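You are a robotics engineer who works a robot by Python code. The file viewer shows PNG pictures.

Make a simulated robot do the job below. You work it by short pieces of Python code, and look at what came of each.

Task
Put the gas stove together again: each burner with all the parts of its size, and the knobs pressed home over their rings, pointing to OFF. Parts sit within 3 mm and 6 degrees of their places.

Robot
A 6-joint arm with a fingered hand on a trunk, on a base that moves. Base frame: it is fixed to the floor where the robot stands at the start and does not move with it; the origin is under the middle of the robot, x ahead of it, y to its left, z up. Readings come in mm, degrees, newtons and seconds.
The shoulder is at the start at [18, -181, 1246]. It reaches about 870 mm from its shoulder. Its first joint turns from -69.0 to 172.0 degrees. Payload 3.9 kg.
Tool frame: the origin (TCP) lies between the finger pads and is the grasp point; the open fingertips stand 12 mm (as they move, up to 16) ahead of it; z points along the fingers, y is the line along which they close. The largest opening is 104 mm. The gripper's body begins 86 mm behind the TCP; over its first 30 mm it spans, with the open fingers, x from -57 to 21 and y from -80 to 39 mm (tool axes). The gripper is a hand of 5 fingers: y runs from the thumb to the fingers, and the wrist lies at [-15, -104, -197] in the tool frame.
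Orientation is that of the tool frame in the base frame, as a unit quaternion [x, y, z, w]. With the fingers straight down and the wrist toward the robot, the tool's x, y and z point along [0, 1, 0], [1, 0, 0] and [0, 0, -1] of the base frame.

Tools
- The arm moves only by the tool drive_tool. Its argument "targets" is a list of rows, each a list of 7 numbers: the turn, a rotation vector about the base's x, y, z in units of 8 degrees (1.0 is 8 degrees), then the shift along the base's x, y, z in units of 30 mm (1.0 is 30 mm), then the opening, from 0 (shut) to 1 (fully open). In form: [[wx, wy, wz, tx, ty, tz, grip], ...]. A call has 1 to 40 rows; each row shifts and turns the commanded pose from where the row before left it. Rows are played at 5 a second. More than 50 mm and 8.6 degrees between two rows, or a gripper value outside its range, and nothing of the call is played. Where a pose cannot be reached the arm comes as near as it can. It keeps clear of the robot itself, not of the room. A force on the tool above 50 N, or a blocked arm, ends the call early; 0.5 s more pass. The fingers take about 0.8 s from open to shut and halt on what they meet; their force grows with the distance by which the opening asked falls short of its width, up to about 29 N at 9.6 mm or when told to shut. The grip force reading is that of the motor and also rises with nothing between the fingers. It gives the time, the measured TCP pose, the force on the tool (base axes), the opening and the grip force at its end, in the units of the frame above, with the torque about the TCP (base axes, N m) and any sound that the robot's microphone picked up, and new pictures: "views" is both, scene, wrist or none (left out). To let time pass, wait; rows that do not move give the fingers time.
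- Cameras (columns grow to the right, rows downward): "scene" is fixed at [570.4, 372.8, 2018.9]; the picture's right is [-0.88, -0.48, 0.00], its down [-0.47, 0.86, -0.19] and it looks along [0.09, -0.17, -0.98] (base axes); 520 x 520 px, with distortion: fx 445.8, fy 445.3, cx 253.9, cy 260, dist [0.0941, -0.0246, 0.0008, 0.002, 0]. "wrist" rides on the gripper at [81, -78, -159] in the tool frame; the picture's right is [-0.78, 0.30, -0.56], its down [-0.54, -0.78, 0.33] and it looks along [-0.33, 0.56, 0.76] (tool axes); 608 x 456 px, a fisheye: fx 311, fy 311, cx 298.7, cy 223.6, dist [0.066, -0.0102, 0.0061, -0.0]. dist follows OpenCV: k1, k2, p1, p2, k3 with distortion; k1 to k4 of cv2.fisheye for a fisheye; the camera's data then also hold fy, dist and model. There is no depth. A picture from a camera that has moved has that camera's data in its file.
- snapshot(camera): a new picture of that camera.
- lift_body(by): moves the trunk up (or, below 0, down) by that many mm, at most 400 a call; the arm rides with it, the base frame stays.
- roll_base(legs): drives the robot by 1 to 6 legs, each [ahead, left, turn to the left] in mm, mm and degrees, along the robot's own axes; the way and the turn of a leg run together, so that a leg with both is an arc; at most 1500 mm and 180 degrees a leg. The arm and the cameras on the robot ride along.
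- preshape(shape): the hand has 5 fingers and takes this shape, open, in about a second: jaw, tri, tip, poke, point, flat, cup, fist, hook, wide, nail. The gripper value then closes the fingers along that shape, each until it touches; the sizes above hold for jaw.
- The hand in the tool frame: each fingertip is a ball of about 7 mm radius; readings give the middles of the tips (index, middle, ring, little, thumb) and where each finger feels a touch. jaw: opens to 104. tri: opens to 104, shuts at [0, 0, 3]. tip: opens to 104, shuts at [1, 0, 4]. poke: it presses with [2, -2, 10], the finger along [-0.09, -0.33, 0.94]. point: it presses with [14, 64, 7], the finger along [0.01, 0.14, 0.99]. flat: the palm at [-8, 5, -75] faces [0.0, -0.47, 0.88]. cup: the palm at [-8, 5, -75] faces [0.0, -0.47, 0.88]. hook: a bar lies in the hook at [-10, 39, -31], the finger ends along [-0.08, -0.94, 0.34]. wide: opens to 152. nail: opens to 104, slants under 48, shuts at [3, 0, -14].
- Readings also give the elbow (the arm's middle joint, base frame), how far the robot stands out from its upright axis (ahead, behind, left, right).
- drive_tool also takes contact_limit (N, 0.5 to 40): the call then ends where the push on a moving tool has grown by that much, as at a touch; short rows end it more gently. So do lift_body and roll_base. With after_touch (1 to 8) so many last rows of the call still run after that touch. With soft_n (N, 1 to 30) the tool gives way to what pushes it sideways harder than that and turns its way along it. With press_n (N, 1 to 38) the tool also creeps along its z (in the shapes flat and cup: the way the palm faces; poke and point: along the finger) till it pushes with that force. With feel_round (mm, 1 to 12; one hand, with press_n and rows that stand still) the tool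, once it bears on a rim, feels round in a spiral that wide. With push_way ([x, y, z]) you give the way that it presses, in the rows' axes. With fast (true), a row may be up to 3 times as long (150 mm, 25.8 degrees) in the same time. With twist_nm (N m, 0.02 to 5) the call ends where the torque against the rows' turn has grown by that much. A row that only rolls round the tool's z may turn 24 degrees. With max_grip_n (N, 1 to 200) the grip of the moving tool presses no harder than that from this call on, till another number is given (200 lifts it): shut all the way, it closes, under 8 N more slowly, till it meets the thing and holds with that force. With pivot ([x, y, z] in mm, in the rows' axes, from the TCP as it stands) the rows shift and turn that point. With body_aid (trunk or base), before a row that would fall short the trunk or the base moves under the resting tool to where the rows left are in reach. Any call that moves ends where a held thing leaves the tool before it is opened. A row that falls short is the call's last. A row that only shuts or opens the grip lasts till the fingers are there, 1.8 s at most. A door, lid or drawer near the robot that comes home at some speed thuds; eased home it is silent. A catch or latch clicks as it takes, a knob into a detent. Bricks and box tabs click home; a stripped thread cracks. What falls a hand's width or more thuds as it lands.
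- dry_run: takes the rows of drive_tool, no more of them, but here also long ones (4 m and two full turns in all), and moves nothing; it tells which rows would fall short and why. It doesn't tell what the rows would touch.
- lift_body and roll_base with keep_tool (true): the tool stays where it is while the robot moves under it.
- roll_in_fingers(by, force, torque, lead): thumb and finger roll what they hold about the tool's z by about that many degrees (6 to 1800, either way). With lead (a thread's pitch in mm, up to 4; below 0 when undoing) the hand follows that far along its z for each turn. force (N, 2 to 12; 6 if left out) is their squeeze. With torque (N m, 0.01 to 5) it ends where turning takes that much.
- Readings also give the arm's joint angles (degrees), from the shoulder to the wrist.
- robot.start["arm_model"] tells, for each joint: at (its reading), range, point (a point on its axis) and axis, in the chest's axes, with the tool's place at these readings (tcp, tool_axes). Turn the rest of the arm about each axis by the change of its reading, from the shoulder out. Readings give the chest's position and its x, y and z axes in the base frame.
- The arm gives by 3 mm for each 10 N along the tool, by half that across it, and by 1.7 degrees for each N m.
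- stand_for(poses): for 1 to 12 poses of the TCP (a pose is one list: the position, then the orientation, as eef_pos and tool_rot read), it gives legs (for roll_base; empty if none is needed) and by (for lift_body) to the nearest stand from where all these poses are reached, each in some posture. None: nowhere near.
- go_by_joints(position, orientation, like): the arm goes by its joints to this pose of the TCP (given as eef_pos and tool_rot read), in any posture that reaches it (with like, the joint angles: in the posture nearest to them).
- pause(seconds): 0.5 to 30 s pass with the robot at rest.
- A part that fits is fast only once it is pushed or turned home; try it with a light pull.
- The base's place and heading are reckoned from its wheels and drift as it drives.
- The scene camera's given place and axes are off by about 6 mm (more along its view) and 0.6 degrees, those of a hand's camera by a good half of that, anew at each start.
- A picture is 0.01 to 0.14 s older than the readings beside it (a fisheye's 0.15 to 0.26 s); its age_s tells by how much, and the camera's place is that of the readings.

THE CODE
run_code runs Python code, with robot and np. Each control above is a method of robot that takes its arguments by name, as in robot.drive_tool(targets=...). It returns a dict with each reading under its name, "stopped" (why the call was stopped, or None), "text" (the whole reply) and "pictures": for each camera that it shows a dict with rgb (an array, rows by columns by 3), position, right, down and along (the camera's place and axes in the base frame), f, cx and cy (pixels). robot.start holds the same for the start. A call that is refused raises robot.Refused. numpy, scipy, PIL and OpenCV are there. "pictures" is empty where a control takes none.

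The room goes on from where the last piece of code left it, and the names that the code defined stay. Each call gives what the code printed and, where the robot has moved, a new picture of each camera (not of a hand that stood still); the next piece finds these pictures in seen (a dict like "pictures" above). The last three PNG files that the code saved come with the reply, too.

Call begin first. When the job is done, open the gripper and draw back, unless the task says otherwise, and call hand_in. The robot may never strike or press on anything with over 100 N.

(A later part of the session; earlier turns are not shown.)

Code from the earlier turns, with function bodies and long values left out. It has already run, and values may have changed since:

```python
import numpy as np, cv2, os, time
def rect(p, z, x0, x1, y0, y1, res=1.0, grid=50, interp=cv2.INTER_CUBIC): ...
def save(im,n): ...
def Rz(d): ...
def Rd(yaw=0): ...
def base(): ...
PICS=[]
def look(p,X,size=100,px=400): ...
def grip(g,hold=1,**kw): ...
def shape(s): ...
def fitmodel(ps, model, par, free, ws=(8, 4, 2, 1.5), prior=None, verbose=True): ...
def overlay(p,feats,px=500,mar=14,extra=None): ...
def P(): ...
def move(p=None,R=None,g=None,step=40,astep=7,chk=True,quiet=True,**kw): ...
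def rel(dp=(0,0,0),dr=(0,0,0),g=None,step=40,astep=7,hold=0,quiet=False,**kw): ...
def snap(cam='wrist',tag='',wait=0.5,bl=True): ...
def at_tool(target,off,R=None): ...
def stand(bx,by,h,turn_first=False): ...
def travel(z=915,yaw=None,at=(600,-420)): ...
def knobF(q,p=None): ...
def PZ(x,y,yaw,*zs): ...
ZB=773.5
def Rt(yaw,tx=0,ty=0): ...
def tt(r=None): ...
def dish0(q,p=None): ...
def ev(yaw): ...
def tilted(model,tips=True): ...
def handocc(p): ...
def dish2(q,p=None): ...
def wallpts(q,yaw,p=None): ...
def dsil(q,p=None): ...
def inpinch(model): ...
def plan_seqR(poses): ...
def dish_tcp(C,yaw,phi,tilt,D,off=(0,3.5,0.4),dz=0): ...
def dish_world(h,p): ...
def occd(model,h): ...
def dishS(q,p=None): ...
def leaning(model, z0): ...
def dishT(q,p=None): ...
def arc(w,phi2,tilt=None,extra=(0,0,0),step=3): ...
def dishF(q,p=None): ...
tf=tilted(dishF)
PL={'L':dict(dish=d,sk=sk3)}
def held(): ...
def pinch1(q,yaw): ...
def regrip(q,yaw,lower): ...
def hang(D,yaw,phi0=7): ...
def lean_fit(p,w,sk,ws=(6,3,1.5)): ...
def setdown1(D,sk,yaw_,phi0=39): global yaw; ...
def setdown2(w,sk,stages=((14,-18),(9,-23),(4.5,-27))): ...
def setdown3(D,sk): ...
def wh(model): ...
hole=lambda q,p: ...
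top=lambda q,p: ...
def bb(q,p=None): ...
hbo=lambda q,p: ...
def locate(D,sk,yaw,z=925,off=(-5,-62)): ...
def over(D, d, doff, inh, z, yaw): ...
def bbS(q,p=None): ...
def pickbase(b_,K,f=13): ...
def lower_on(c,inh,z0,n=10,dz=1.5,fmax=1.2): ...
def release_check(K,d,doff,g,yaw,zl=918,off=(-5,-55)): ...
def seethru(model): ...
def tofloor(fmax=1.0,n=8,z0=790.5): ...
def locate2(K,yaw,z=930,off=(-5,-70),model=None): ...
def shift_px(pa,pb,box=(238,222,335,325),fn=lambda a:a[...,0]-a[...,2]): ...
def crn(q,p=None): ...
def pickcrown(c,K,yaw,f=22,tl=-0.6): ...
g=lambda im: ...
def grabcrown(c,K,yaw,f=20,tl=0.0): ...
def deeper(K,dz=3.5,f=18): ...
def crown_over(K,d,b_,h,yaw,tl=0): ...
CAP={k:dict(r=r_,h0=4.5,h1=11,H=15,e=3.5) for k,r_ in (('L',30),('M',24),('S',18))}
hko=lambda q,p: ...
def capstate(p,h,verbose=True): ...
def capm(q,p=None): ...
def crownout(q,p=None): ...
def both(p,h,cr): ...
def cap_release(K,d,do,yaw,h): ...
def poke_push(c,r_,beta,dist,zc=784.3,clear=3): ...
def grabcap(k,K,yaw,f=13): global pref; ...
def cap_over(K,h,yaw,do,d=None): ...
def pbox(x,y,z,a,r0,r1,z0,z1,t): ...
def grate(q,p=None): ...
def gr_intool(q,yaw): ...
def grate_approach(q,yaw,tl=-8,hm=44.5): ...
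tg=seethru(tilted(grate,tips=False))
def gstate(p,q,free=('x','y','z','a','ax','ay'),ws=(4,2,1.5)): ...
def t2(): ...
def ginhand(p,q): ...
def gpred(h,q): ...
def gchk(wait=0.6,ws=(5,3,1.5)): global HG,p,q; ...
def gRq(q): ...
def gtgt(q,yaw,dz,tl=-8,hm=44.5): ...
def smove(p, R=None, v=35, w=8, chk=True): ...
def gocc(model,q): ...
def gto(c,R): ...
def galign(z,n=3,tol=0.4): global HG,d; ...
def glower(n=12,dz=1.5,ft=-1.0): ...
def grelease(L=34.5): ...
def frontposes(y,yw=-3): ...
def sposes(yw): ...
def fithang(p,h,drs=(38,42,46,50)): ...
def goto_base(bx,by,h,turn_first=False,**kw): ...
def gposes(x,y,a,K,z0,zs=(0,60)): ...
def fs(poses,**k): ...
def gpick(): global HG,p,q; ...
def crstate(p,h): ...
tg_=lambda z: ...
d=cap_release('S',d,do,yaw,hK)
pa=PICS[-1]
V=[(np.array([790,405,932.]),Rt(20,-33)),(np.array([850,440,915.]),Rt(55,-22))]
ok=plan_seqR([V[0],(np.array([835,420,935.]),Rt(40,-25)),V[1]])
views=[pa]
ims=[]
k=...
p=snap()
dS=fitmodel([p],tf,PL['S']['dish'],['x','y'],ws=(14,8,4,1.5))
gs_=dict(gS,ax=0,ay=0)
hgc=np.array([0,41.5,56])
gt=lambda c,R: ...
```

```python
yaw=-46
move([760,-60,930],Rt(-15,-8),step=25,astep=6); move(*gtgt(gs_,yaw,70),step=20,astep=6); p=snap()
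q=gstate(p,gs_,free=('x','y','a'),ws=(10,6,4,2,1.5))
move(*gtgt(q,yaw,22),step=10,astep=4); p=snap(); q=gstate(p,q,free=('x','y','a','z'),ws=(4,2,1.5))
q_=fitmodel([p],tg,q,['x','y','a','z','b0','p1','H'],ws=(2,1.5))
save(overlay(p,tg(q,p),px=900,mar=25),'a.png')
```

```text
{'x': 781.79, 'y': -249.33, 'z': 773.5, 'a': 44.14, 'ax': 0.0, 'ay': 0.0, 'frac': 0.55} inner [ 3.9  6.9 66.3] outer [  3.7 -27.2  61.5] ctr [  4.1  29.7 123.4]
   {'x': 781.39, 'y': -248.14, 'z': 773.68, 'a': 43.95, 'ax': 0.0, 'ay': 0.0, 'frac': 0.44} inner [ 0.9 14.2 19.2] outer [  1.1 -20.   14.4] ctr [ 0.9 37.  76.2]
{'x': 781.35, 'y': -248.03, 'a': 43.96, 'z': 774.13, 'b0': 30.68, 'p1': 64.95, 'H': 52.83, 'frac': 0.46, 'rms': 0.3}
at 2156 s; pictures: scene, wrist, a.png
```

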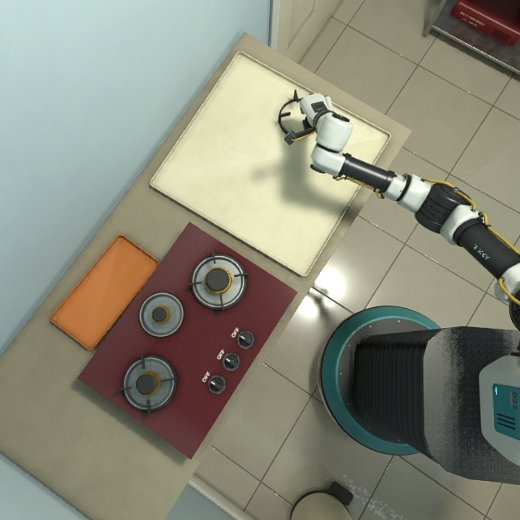

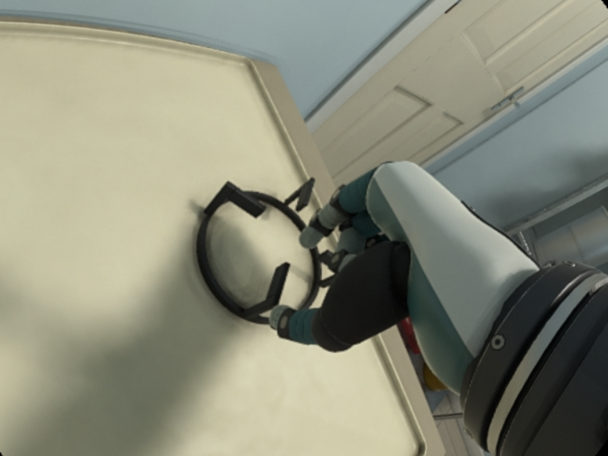

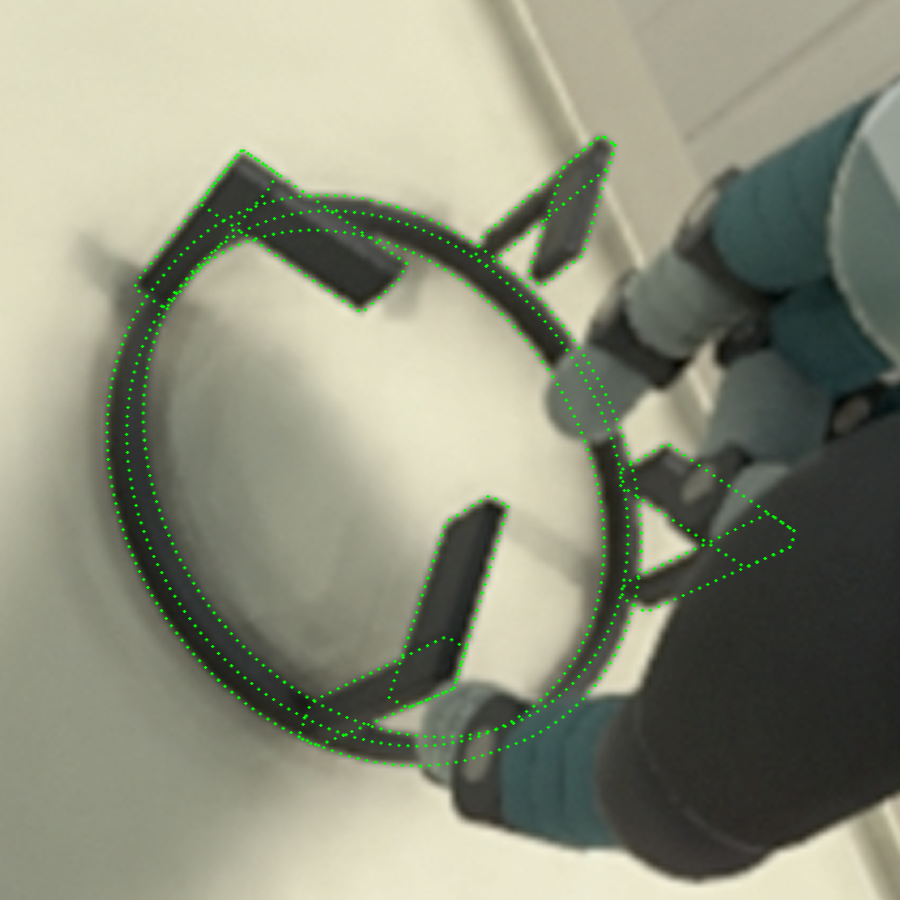

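```python
gpick()
```

```text
gap 43.1 gf 0.0 [[-0.1, 29.1, 2.9], [-0.4, -30.3, 3.4]] None [0.08, 0.36, -0.15] [0.01, -0.01, 0.0]
   {'x': 781.61, 'y': -249.15, 'z': 774.01, 'a': 43.9, 'ax': 0.0, 'ay': 0.0, 'frac': 0.35} inner [-0.1 18.1 -3. ] outer [ -0.  -16.1  -7.8] ctr [-0.1 40.9 54. ]
t 2159.3 p [749.1, -215.7, 822.2] e [ -0.4  -7.9 -45.7] F [-0.1, -0.4, 0.9] gap 31.1 gf 5.9  {'mean force': [0.06, -0.17, -0.04], 'touch': [[-0.8, 16.6, 3.0], None, None, None, [-0.5, -18.0, 4.5]]}
   gap 31.1 gf 6.1 [[0.2, 21.4, 4.4], [-0.1, -24.0, 2.2]] [[0.3, 17.6, 2.9], [-0.1, -18.4, 4.1]] [0.43, -0.62, 0.44] [0.0, 0.03, -0.03]
t 2160.6 p [749.0, -215.6, 822.1] e [ -0.2  -8.  -45.7] F [-0.4, 0.0, 0.9] gap 30.8 gf 12.2  {'mean force': [0.4, -0.54, 0.24], 'touch': [[0.6, 17.1, 3.0], None, None, None, [0.1, -18.7, 4.6]]}
   gap 30.8 gf 11.8 [[0.6, 21.5, 4.3], [-0.1, -24.0, 2.2]] [[1.2, 17.3, 3.3], [0.2, -19.2, 3.5]] [-0.21, 0.01, -0.32] [0.02, 0.01, 0.0]
   {'x': 782.65, 'y': -249.83, 'z': 774.45, 'a': 44.44, 'ax': -0.2, 'ay': -0.09, 'frac': 0.35} inner [ 0.  18.7 -3.2] outer [ -0.2 -15.5  -7.8] ctr [ 0.2 41.7 53.8]
   gap 30.0 gf 11.9 [[0.6, 21.5, 4.3], [0.6, -24.7, 3.2]] [[1.3, 16.7, 2.8], [1.4, -18.8, 3.5]] [0.1, 0.07, -1.93] [0.06, 0.08, 0.02]
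   {'x': 782.58, 'y': -249.11, 'z': 782.65, 'a': 43.96, 'ax': 0.54, 'ay': -0.25, 'frac': 0.35} inner [ 0.4 18.6 -2.6] outer [  0.4 -15.5  -7.5] ctr [ 1.  41.2 54.6]
   gap 28.3 gf 12.1 [[0.8, 22.4, 4.5], [-1.3, -22.1, 2.7]] [[0.5, 17.4, 3.8], [-1.1, -17.7, 4.3]] [-0.13, -0.04, -1.94] [0.06, 0.06, -0.02]
   {'x': 782.5, 'y': -248.42, 'z': 781.23, 'a': 46.01, 'ax': 1.21, 'ay': 1.89, 'frac': 0.36} inner [ 0.3 19.9 -1.6] outer [ -0.9 -14.   -7.7] ctr [ 1.  40.4 56.3]
   gap 28.3 gf 11.8 [[1.1, 22.0, 4.0], [0.8, -23.7, 3.2]] [[-0.4, 17.9, 4.4], [0.1, -18.2, 4.8]] [-0.05, 0.18, -1.79] [0.04, 0.03, -0.03]
   {'x': 781.97, 'y': -248.73, 'z': 781.62, 'a': 44.01, 'ax': 1.52, 'ay': 1.38, 'frac': 0.34} inner [ 0.2 19.8 -1.6] outer [  0.1 -14.2  -7.7] ctr [ 0.4 40.4 56.3]
at 2170 s; pictures: scene, wrist, a.png
```

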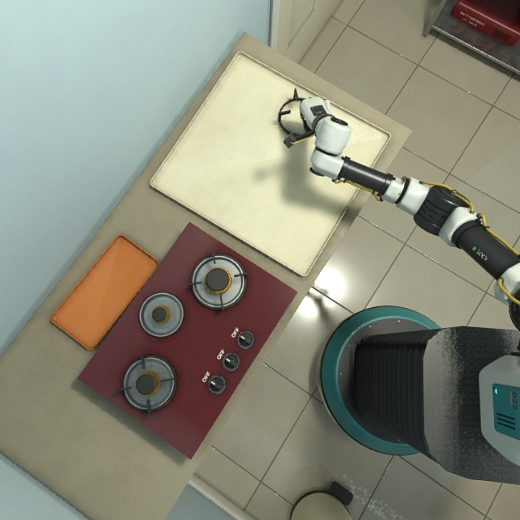

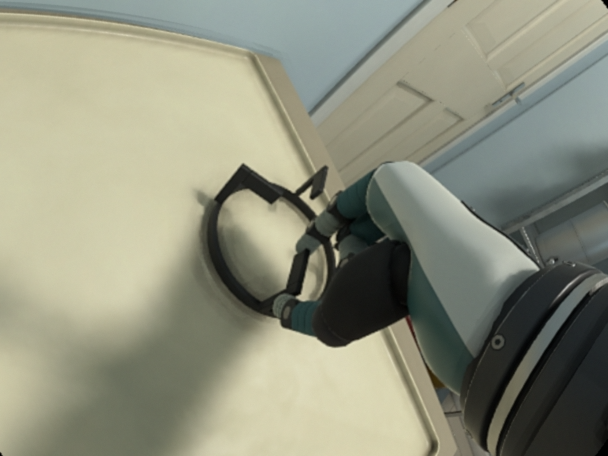

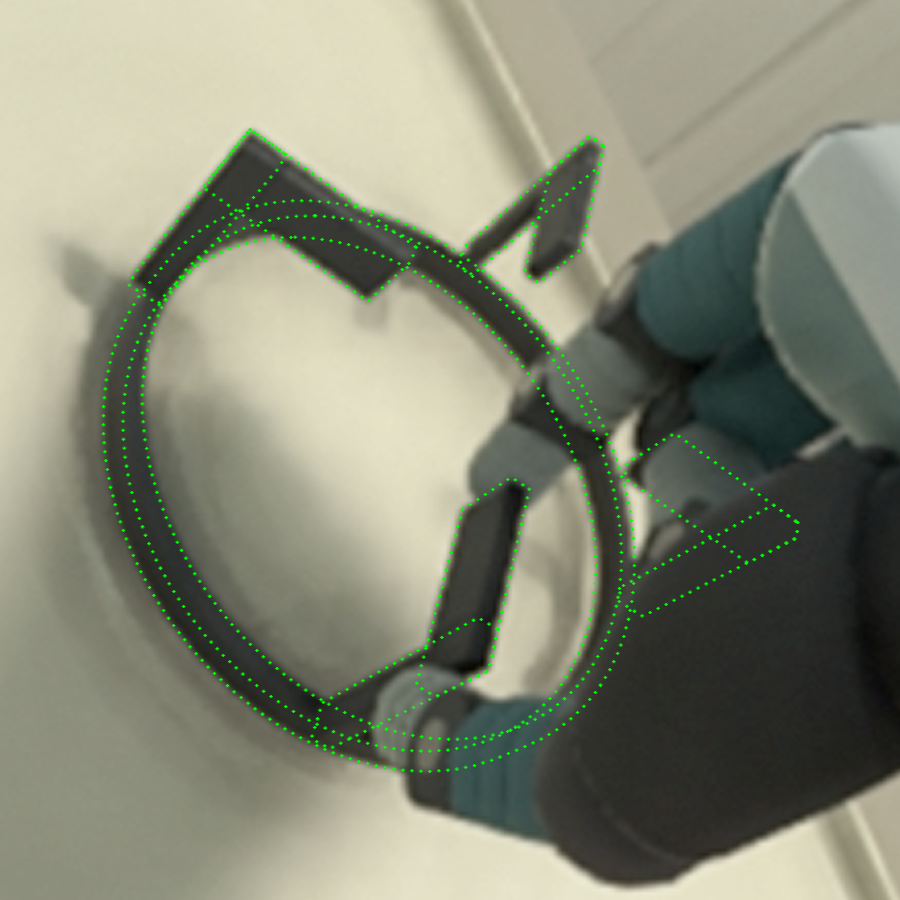

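```python
yaw=-25; smove(*gto([800,-120,786],Rt(-25,-10)),v=28,w=6); gchk()
yaw=0; smove(*gto([830,50,787],Rt(2,-10)),v=28,w=6); gchk(); gchk(1.0); gchk(1.0); HG=ginhand(p,q)
```

```text
gap 29.1 gf 12.0 [[0.2, 20.6, 4.0], [0.8, -23.7, 3.2]] [[-0.7, 17.2, 3.1], [0.2, -18.2, 3.7]] [0.26, -0.04, -1.86] [0.01, 0.1, -0.01]
   {'x': 799.21, 'y': -120.94, 'z': 786.48, 'a': 64.4, 'ax': -0.2, 'ay': -0.54, 'frac': 0.36} inner [-0.4 19.  -2. ] outer [  0.  -15.   -7.6] ctr [-0.8 40.4 55.6]
   gap 28.8 gf 11.9 [[0.2, 20.6, 4.0], [0.2, -24.0, 3.2]] [[0.2, 17.5, 2.9], [-0.1, -17.7, 3.9]] [0.02, -0.16, -2.08] [0.0, 0.09, -0.02]
   {'x': 829.7, 'y': 48.95, 'z': 787.22, 'a': 92.0, 'ax': -0.62, 'ay': -0.58, 'frac': 0.36} inner [-0.1 19.  -1.8] outer [ -0.1 -15.1  -7.5] ctr [-0.7 40.2 55.8]
   gap 28.8 gf 11.9 [[0.2, 20.6, 4.0], [0.2, -24.0, 3.2]] [[0.3, 16.7, 2.6], [-0.3, -18.7, 3.8]] [-0.03, -0.11, -2.18] [-0.02, 0.08, 0.04]
   {'x': 829.62, 'y': 49.49, 'z': 787.02, 'a': 92.08, 'ax': 0.09, 'ay': -0.59, 'frac': 0.35} inner [-0.2 19.  -1.8] outer [ -0.3 -15.1  -7.5] ctr [-0.1 40.2 55.9]
   gap 28.8 gf 11.3 [[0.2, 20.6, 4.0], [0.2, -24.0, 3.2]] [[0.0, 16.9, 3.1], [0.1, -18.3, 4.0]] [-0.08, 0.21, -2.29] [-0.01, 0.11, -0.02]
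   {'x': 829.58, 'y': 49.2, 'z': 786.93, 'a': 91.99, 'ax': -0.17, 'ay': -0.61, 'frac': 0.36} inner [-0.1 19.  -1.8] outer [ -0.2 -15.1  -7.5] ctr [-0.3 40.2 55.9]
at 2183 s; pictures: scene, wrist
```

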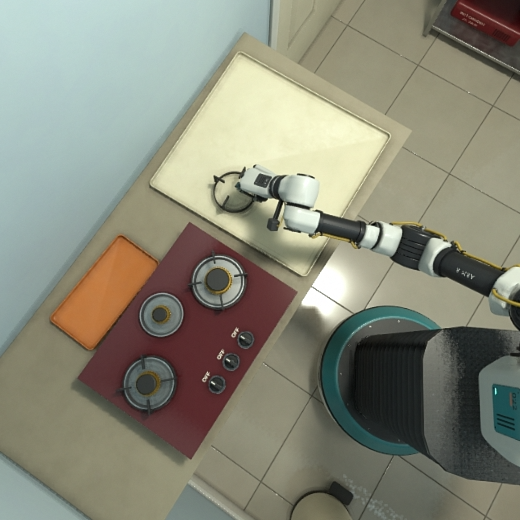

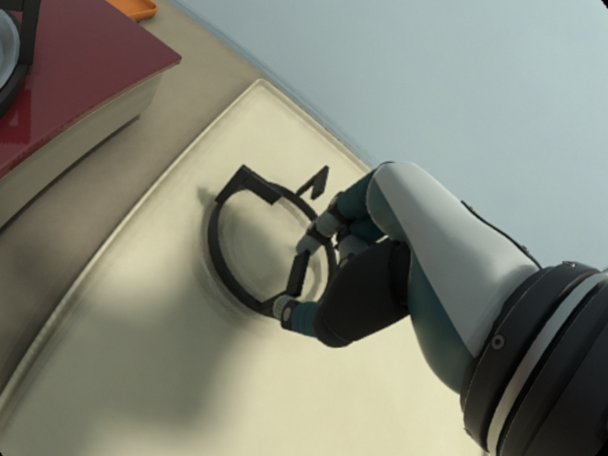

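```python
smove(*gto([835,95,870],Rt(5,-9.6)),v=25,w=6); gchk()
smove(*gto([840,150,916],Rt(10,-9.6)),v=25,w=6); gchk(); assert q['z']>912
q['pol']=np.array([1.,0,0]); yaw=28
smove(*gto([840,330,916],Rt(28,-9.6)),v=28,w=6); gchk(); yaw=41
smove(*gto([dS['x'],dS['y']+1,916],Rt(41,-9.6)),v=28,w=6); gchk(); HG=ginhand(p,q)
d=fitmodel([p],gocc(tf,q),dS,['x','y'],ws=(6,4,2,1.5))
save(overlay(p,tg(q,p)+tf(d,p),px=800,mar=25),'a.png')
```

```text
gap 28.8 gf 12.0 [[0.2, 20.6, 4.0], [0.2, -24.0, 3.2]] [[0.1, 16.9, 2.1], [-0.1, -17.8, 4.0]] [-0.23, 0.06, -1.97] [-0.03, 0.05, -0.03]
   {'x': 835.21, 'y': 95.02, 'z': 869.97, 'a': 95.45, 'ax': -0.65, 'ay': 0.07, 'frac': 0.39} inner [-0.1 19.1 -1.6] outer [ -0.4 -14.9  -7.4] ctr [-0.4 40.3 56. ]
   gap 28.8 gf 11.9 [[0.2, 20.6, 4.0], [-1.6, -23.1, 3.2]] [[1.0, 16.8, 2.5], [0.2, -18.2, 4.1]] [0.27, -0.18, -1.87] [-0.04, 0.1, -0.01]
   {'x': 840.3, 'y': 149.88, 'z': 915.9, 'a': 100.63, 'ax': -0.56, 'ay': -0.05, 'frac': 0.39} inner [-0.1 19.1 -1.6] outer [ -0.5 -14.9  -7.4] ctr [-0.4 40.3 56.1]
   gap 28.8 gf 11.5 [[0.2, 20.6, 4.0], [-1.6, -23.1, 3.2]] [[0.1, 16.0, 3.2], [-1.3, -17.3, 4.0]] [-0.21, 0.2, -2.63] [-0.02, 0.1, 0.02]
   {'x': 839.27, 'y': 330.81, 'z': 915.75, 'a': 118.87, 'ax': 0.06, 'ay': 0.23, 'frac': 0.36} inner [-0.2 19.  -1.5] outer [ -0.7 -15.   -7.3] ctr [ 0.3 40.1 56.2]
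   gap 28.8 gf 11.9 [[0.2, 20.6, 4.0], [-0.3, -24.3, 2.6]] [[0.0, 16.4, 2.7], [0.0, -17.4, 4.1]] [-0.11, 0.12, -1.96] [-0.09, 0.09, 0.03]
   {'x': 806.16, 'y': 448.81, 'z': 915.58, 'a': 131.11, 'ax': -0.87, 'ay': -0.65, 'frac': 0.36} inner [-0.2 19.  -1.4] outer [ -0.3 -15.   -7.2] ctr [-1.1 40.1 56.3]
{'x': 807.49, 'y': 449.73, 'frac': 0.78, 'rms': 0.15}
at 2203 s; pictures: scene, wrist, a.png
```

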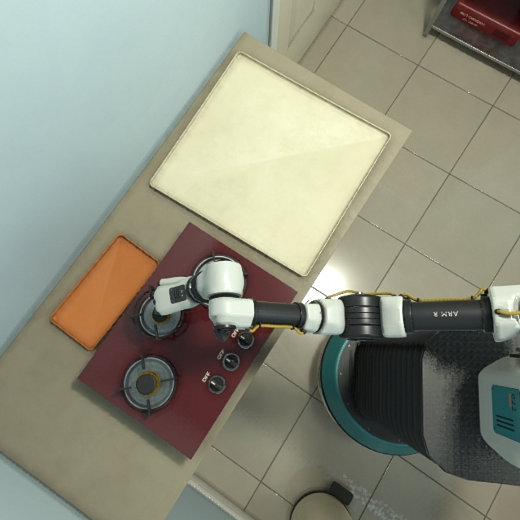

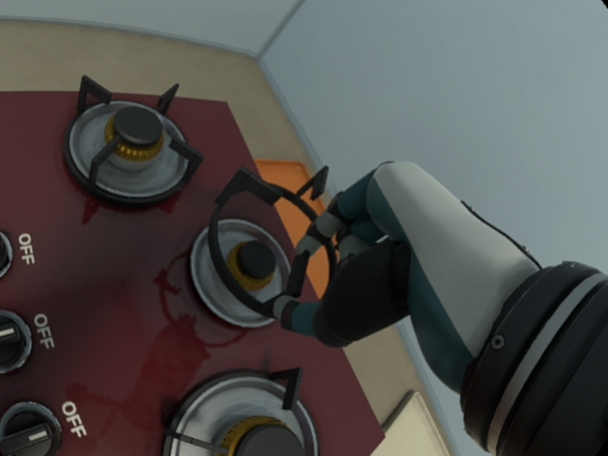

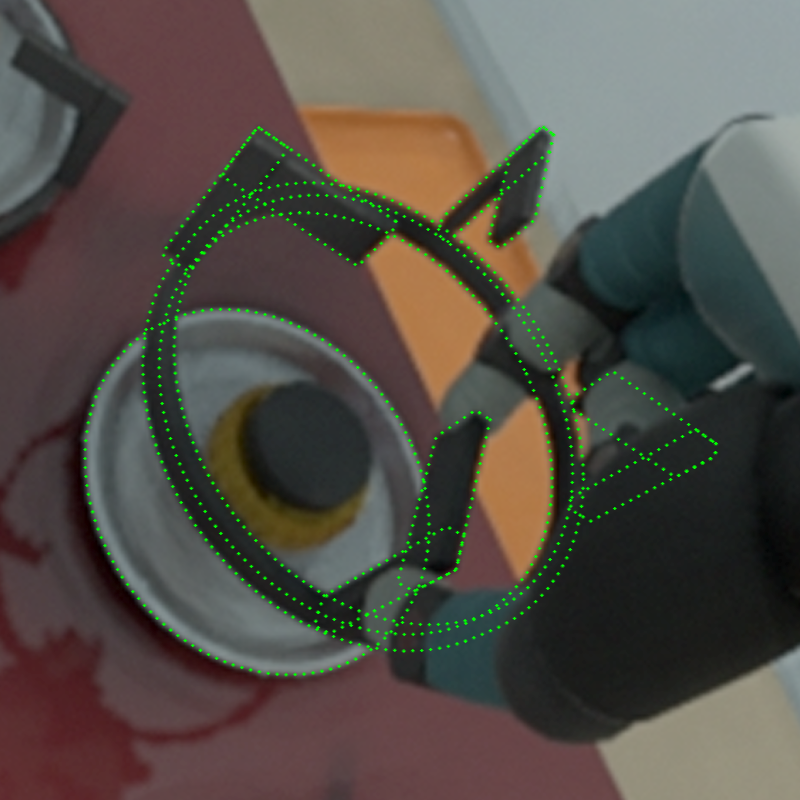

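```python
RG=Rt(41,-9.7)
galign(876,n=3); a=overlay(p,tg(q,p)+tf(d,p),px=600,mar=15); d76=dict(d)
smove(*gto([d['x'],d['y'],864],RG),v=12,w=3); gchk(ws=(4,2,1.5)); b_=overlay(p,tg(q,p)+tf(d,p),px=600,mar=15); HG=ginhand(p,q)
e_=np.array([d['x']-q['x'],d['y']-q['y'],0]); print(e_)
if np.linalg.norm(e_)>0.5: rel(e_*0.7,step=1,quiet=True)
glower(n=14); gchk(ws=(4,2,1.5))
save(np.hstack([a,b_,g(look(p,[q['x'],q['y'],865],180,600))]),'a.png')
```

```text
gap 28.8 gf 12.0 [[0.2, 20.6, 4.0], [-0.3, -24.3, 2.6]] [[0.3, 17.1, 2.7], [1.0, -17.3, 3.6]] [-0.2, 0.05, -1.28] [-0.03, 0.09, -0.04]
   {'x': 807.39, 'y': 450.13, 'z': 875.45, 'a': 131.31, 'ax': -0.22, 'ay': -0.15, 'frac': 0.36} inner [-0.4 19.2 -1.1] outer [ -0.6 -14.8  -6.9] ctr [-0.5 40.3 56.6]
{'x': 808.39, 'y': 449.71, 'frac': 0.52, 'rms': 0.23}
   err [ 1.   -0.42]
   gap 28.8 gf 12.6 [[0.2, 20.6, 4.0], [-0.3, -24.3, 2.6]] [[-0.7, 16.9, 3.3], [-0.5, -17.6, 4.3]] [-0.35, -0.11, -2.03] [-0.07, 0.07, -0.04]
   {'x': 808.34, 'y': 449.5, 'z': 876.31, 'a': 131.48, 'ax': -0.47, 'ay': -0.51, 'frac': 0.34} inner [-0.3 19.2 -1.1] outer [ -0.5 -14.8  -6.9] ctr [-0.8 40.3 56.6]
{'x': 808.03, 'y': 449.37, 'frac': 0.59, 'rms': 0.16}
   err [-0.3  -0.14]
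   gap 28.8 gf 12.2 [[0.2, 20.6, 4.0], [-0.3, -24.3, 2.6]] [[-0.9, 18.0, 2.6], [0.2, -18.5, 4.0]] [-0.37, 0.1, -1.87] [-0.05, 0.03, 0.03]
   {'x': 807.87, 'y': 449.71, 'z': 863.65, 'a': 131.51, 'ax': -0.35, 'ay': -0.34, 'frac': 0.29} inner [-0.5 19.7 -0.5] outer [ -0.8 -14.3  -6.4] ctr [-0.8 40.8 57.2]
[ 0.16 -0.34  0.  ]
[807.9 449.7 862.1] [769.9 418.3 912.2] [-0.25, 0.11, -1.8] [-0.06, 0.05, 0.01]
[807.9 449.7 860.6] [769.4 417.  910. ] [-0.14, -0.03, -2.11] [-0.05, 0.06, -0.01]
[807.9 449.7 859.1] [769.4 417.1 907.7] [0.46, 0.13, -2.18] [-0.07, 0.08, 0.02]
[807.9 449.7 857.6] [768.3 418.3 907.4] [-0.21, -0.12, -1.89] [-0.08, 0.1, -0.02]
[807.9 449.7 856.1] [769.1 418.  905.2] [0.1, 0.16, -1.88] [-0.04, 0.07, 0.0]
[807.9 449.7 854.6] [769.2 417.  904. ] [0.01, -0.06, -1.62] [-0.08, 0.07, 0.0]
[807.9 449.7 853.1] [769.8 418.3 903. ] [0.02, -0.07, -1.47] [-0.07, 0.07, -0.02]
[807.9 449.7 851.6] [770.6 417.8 901.2] [0.04, 0.06, -1.76] [-0.04, 0.09, -0.01]
[807.9 449.7 850.1] [770.2 417.2 899.3] [-0.02, 0.17, -1.76] [-0.07, 0.05, -0.02]
[807.9 449.7 848.6] [770.7 416.8 898.3] [0.05, 0.41, -2.08] [-0.05, 0.1, -0.01]
[807.9 449.7 847.1] [769.9 417.7 897.2] [0.88, 0.18, -0.36] [-0.05, 0.06, -0.01]
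   gap 28.8 gf 11.6 [[0.2, 20.6, 4.0], [0.3, -22.9, 3.2]] [[-0.1, 16.8, 3.1], [-0.8, -17.2, 4.3]] [0.33, 0.24, -0.2] [-0.04, 0.06, -0.06]
   {'x': 806.64, 'y': 449.58, 'z': 848.87, 'a': 131.56, 'ax': 0.11, 'ay': -0.55, 'frac': 0.24} inner [-0.1 18.4 -2. ] outer [ -0.3 -15.6  -7.6] ctr [-0.2 40.  55.5]
at 2223 s; pictures: scene, wrist, a.png
```

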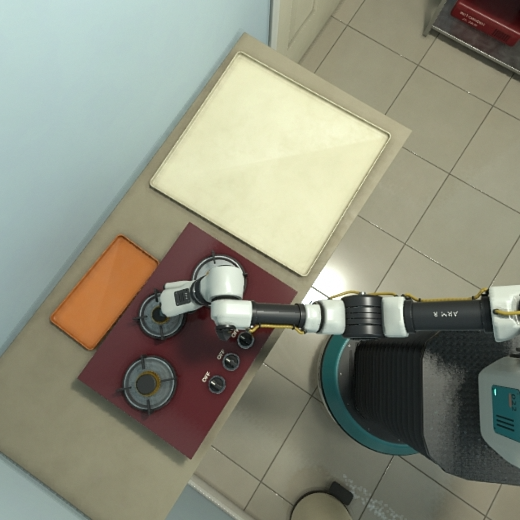

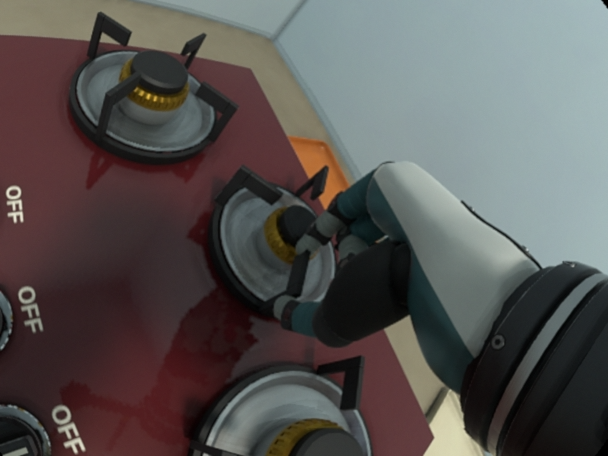

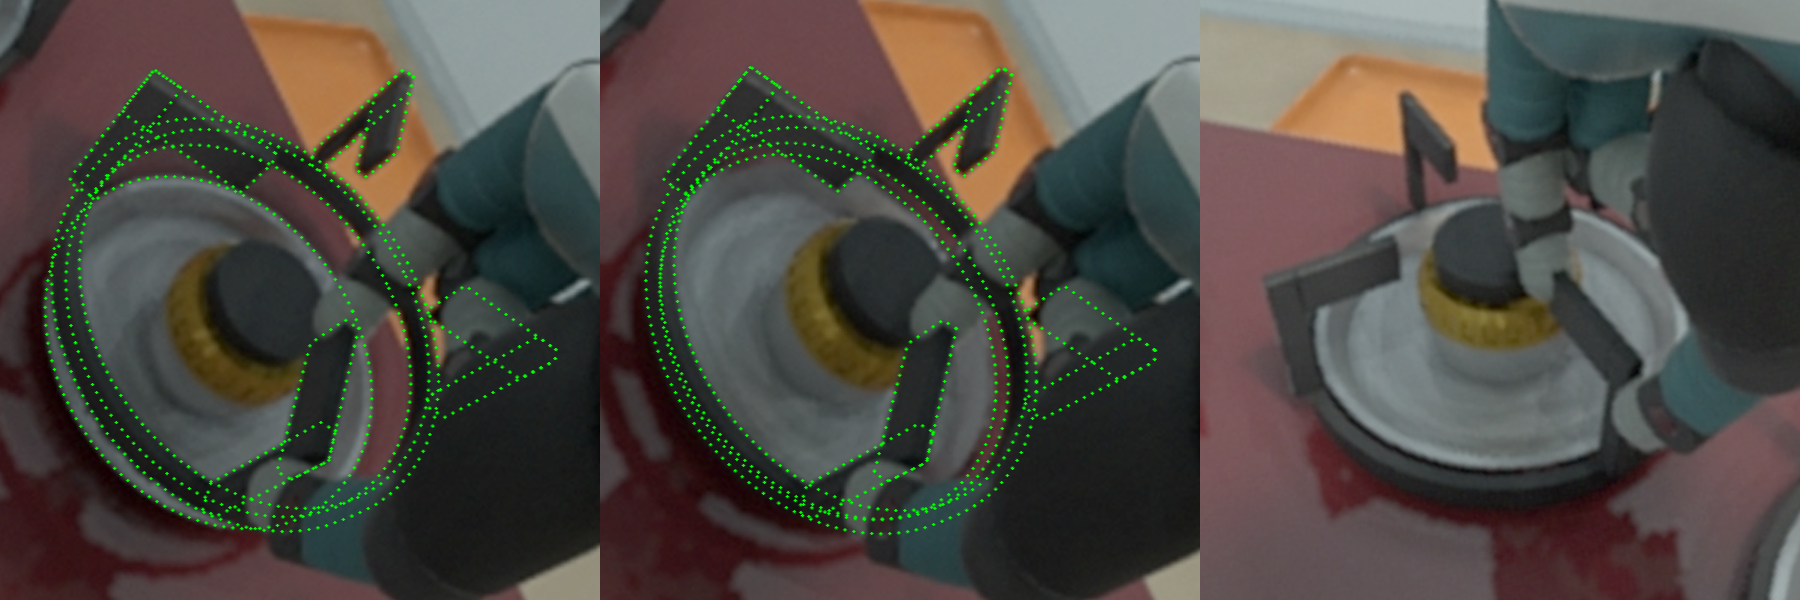

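```python
rel([0,0,-0.6],step=1.2,quiet=True); grelease()
C=np.array([d['x'],d['y'],0]); move(C+[0,0,950]+Rz(35)@[-5,-55,0],Rd(35),step=15,astep=4); p=snap()
q=gstate(p,dict(q),ws=(4,2,1.5))
k=fitmodel([p],wh(capm),dict(CAP['S'],x=q['x'],y=q['y'],z=877.7),['x','y'],ws=(4,2,1.5))
d=fitmodel([p],gocc(tf,q),d,['x','y'],ws=(3,2,1.5)); PL['S'].update(grate=dict(q),dish=dict(d),cap=dict(k))
save(np.hstack([overlay(p,tg(q,p)[3:]+capm(k)+tf(d,p),px=800,mar=15),g(look(p,[q['x'],q['y'],870],170,800))]),'a.png')
```

```text
t 2224.6 p [770.1, 418.2, 898.0] e [  0.3 -10.1  41.3] F [-1.2, -0.3, -1.2] gap 33.1 gf 0.1  {'mean force': [0.16, -0.01, 0.03]}
   gap 33.1 gf 0.1 [[0.1, 24.1, 4.4], [-0.6, -25.8, 2.3]] None [0.1, 0.49, 0.41] [-0.01, -0.01, -0.03]
   gap 36.4 gf 0.1 [[0.5, 25.0, 3.6], [0.2, -27.0, 2.6]] None [0.08, 0.31, -0.24] [-0.02, 0.01, 0.01]
Traceback (most recent call last):
  File "code292", line 3, in <module>
    C=np.array([d['x'],d['y'],0]); move(C+[0,0,950]+Rz(35)@[-5,-55,0],Rd(35),step=15,astep=4); p=snap()
                                   ~~~~^^^^^^^^^^^^^^^^^^^^^^^^^^^^^^^^^^^^^^^^^^^^^^^^^^^^^^
  File "code33", line 26, in move
    if not ok: raise RuntimeError('path not ok %s %s'%(info,q))
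               ^^^^^^^^^^^^^^^^^^^^^^^^^^^^^^^^^^^^^^^^^^^^^^^^
RuntimeError: path not ok (2, 3, np.float64(10.803938338379929)) [ 87.59  -1.81   0.     4.3    7.69 -48.28 -12.05]
at 2229 s; pictures: scene, wrist
```

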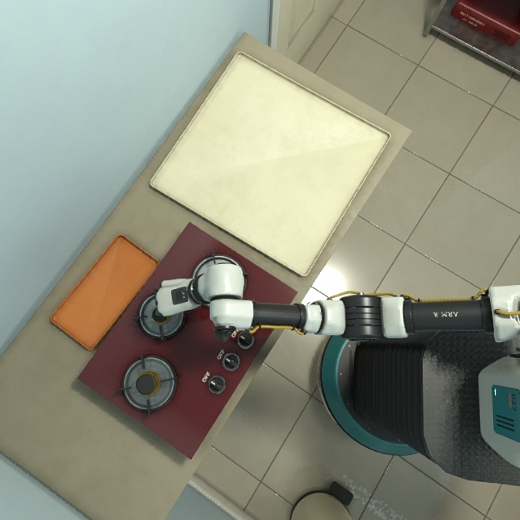

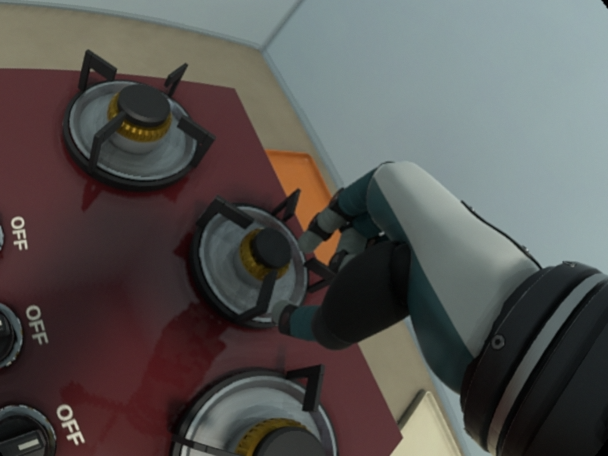

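```python
move([805,390,950],Rt(30,-12),step=15,astep=4); p=snap()
q=gstate(p,dict(q),ws=(4,2,1.5))
k=fitmodel([p],wh(capm),dict(CAP['S'],x=q['x'],y=q['y'],z=877.4),['x','y'],ws=(4,2,1.5))
d=fitmodel([p],gocc(tf,q),d,['x','y'],ws=(3,2,1.5)); PL['S'].update(grate=dict(q),dish=dict(d),cap=dict(k))
save(np.hstack([overlay(p,tg(q,p)[3:]+capm(k)+tf(d,p),px=800,mar=15),g(look(p,[q['x'],q['y'],870],170,800))]),'a.png')
```

```text
{'x': 808.08, 'y': 449.84, 'z': 848.0, 'a': 131.47, 'ax': 0.14, 'ay': -0.49, 'frac': 0.3} inner [44.2 -8.2 48.2] outer [ 37.4 -41.4  41.5] ctr [ 50.2  10.4 106.5]
{'x': 805.95, 'y': 450.18, 'frac': 0.81, 'rms': 0.4}
{'x': 807.37, 'y': 449.08, 'frac': 0.78, 'rms': 0.18}
at 2231 s; pictures: scene, wrist, a.png
```

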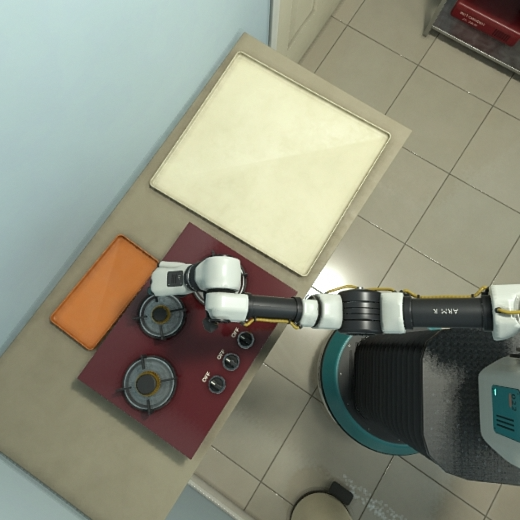

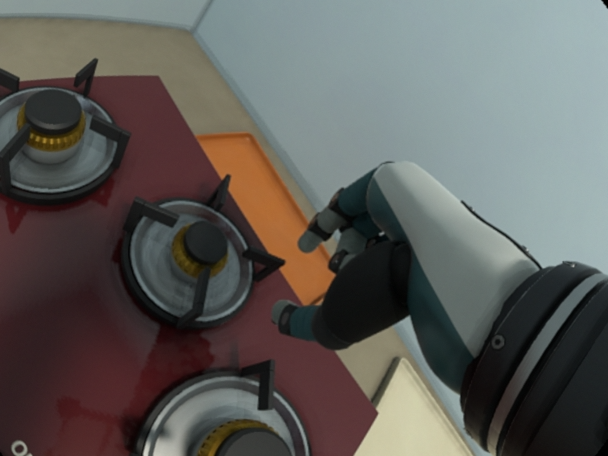

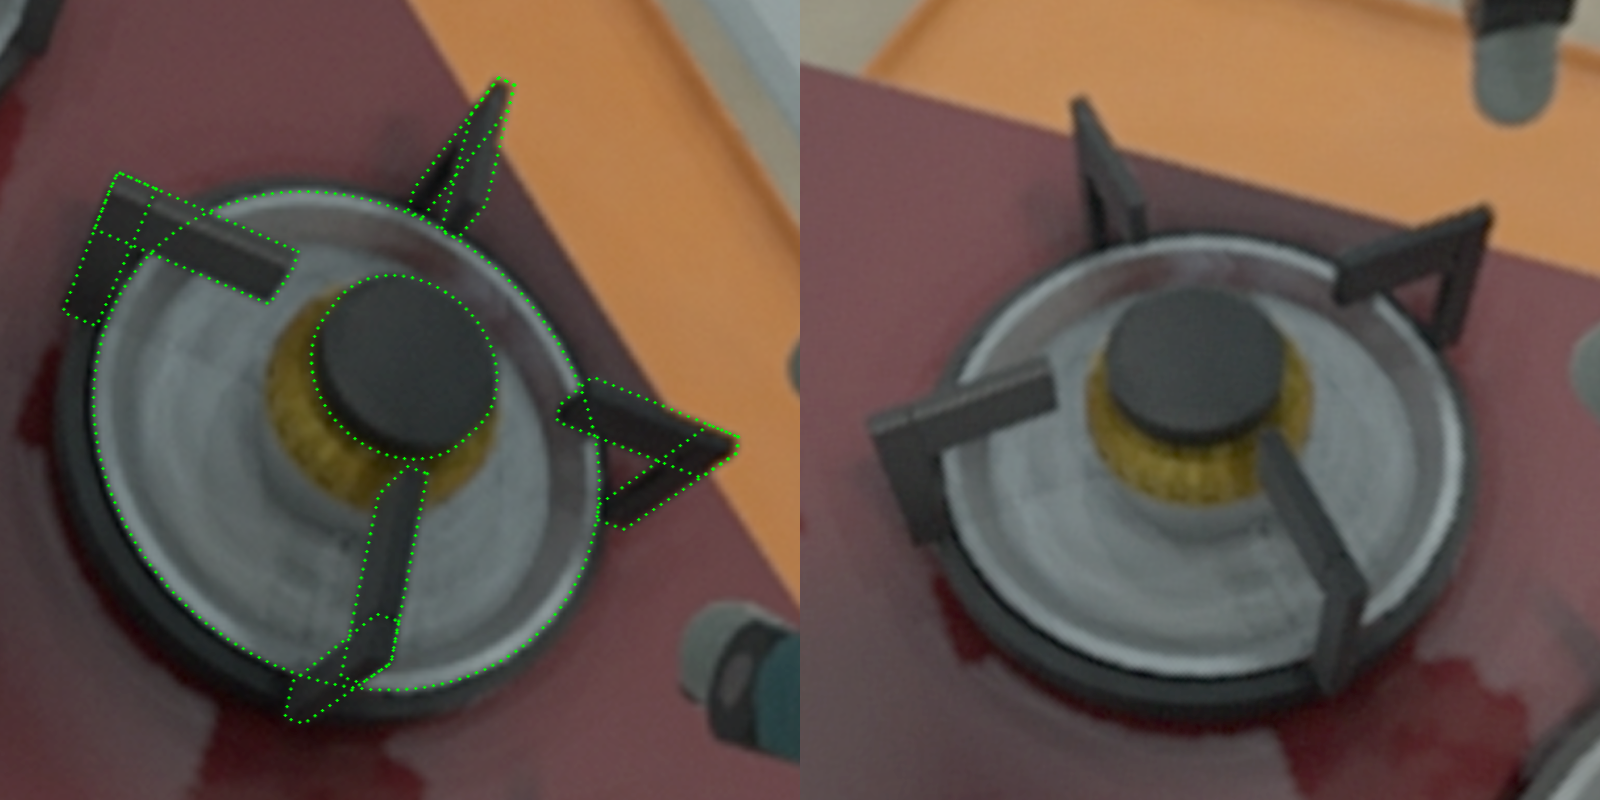

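```python
move([690,450,948],Rd(40),step=20,astep=5); p=snap()
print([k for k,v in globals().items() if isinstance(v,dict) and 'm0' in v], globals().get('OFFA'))
KD=[v for k,v in globals().items() if isinstance(v,dict) and 'm0' in v][0]; print(KD)
a=g(rect(p,878,550,690,340,560,res=0.2,grid=20)); b_=g(rect(p,849,550,690,340,560,res=0.2,grid=20))
save(np.vstack([a,b_]),'a.png')
```

```text
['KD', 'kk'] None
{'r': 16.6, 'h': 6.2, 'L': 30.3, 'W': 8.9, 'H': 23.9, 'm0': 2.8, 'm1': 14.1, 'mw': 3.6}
at 2233 s; pictures: scene, wrist, a.png
```

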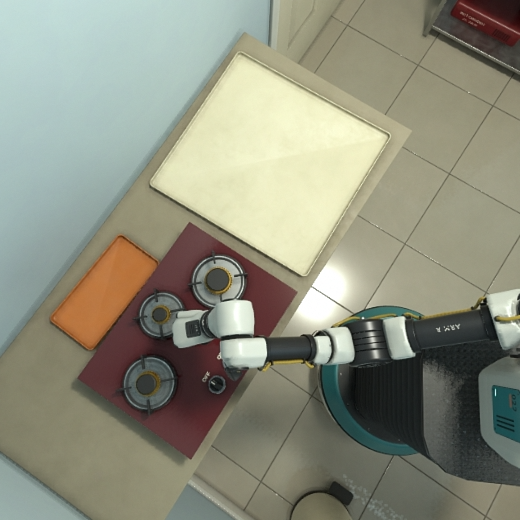

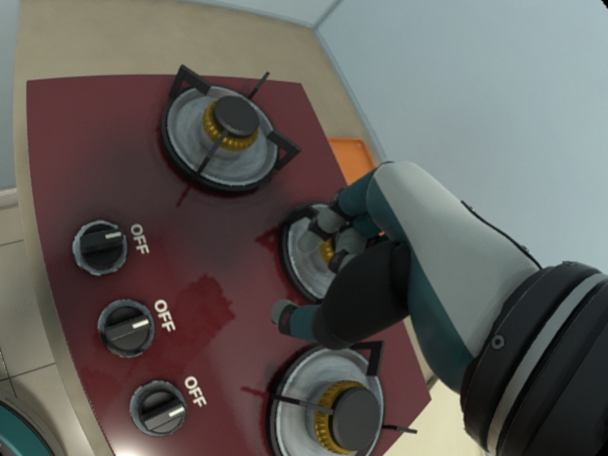

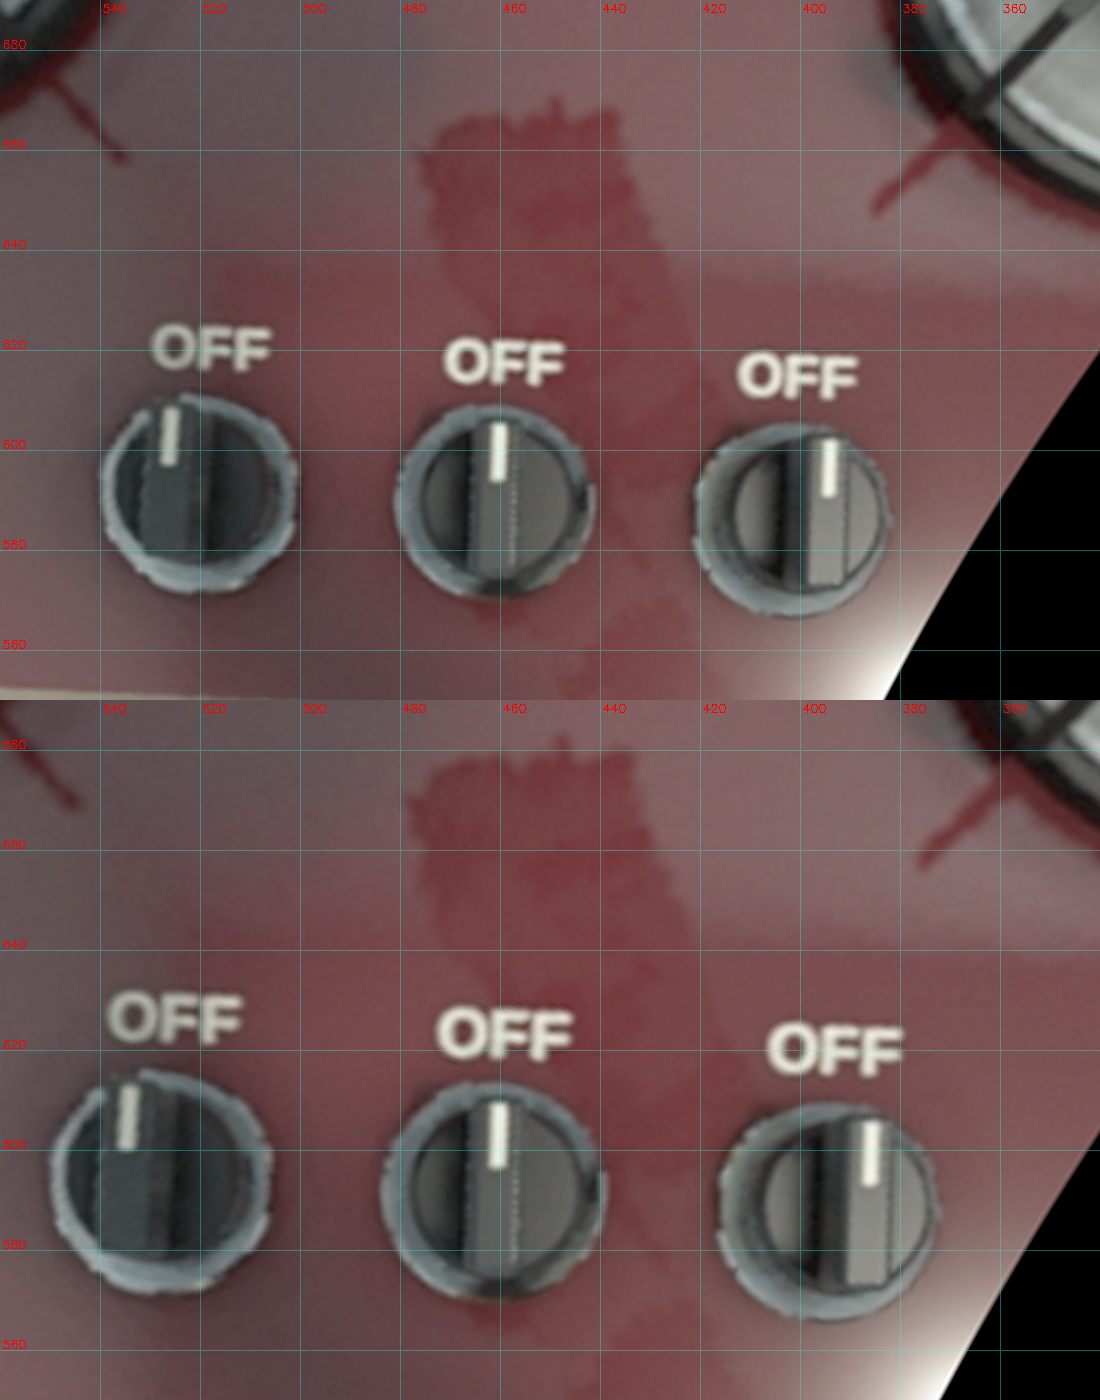

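```python
ks=[]
for x,y in ((594,526),(591,460),(588,394)):
    kq=fitmodel([p],knobF,dict(KD,x=x,y=y,z=854.1,a=-2.6),['x','y','a'],ws=(3,2,1.5)); ks.append(kq)
stove=-np.degrees(np.arctan2(ks[0]['x']-ks[2]['x'],ks[0]['y']-ks[2]['y'])); print('stove dir',round(stove,1),'knob angles rel.',[round(k['a']-stove,1) for k in ks],'pitch',[round(np.hypot(ks[i]['x']-ks[i+1]['x'],ks[i]['y']-ks[i+1]['y']),1) for i in (0,1)])
for K in 'LM':
    qq=fitmodel([p],tg,PL[K]['grate'],['x','y','a'],ws=(6,3,1.5),verbose=False); print(K,round(qq['x'],1),round(qq['y'],1),round((qq['a']-stove)%90,1),round(qq['frac'],2))
# low view of the knobs for their heights
V=(np.array([700,330,940.]),Rt(50,-14)); print(plan_seqR([V])); move(*V,step=20,astep=5); p2=snap()
ims=[g(look(p2,[k['x'],k['y'],863],70,450)) for k in ks]
for k in ks:
    fitmodel([p,p2],knobF,k,['x','y','z','a'],ws=(3,2,1.5))
save(np.hstack(ims),'a.png')
```

```text
{'x': 594.08, 'y': 526.54, 'a': -2.87, 'frac': 0.74, 'rms': 0.37}
{'x': 591.25, 'y': 461.13, 'a': -4.8, 'frac': 0.61, 'rms': 0.43}
{'x': 587.95, 'y': 395.54, 'a': -8.89, 'frac': 0.59, 'rms': 0.42}
stove dir -2.7 knob angles rel. [np.float64(-0.2), np.float64(-2.1), np.float64(-6.2)] pitch [np.float64(65.5), np.float64(65.7)]
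L 726.9 300.8 44.3 0.13
M 740.4 608.4 44.3 0.29
[700. 330. 940.] True (13, 120, 122) [ 41.   6.   0.  92.  25. -81. -18.]
True
{'x': 593.76, 'y': 526.13, 'z': 854.96, 'a': 0.29, 'frac': 0.64, 'rms': 0.43}
{'x': 591.12, 'y': 461.46, 'z': 851.71, 'a': -6.74, 'frac': 0.53, 'rms': 0.47}
{'x': 587.16, 'y': 395.04, 'z': 853.6, 'a': -2.72, 'frac': 0.59, 'rms': 0.46}
at 2236 s; pictures: scene, wrist, a.png
```

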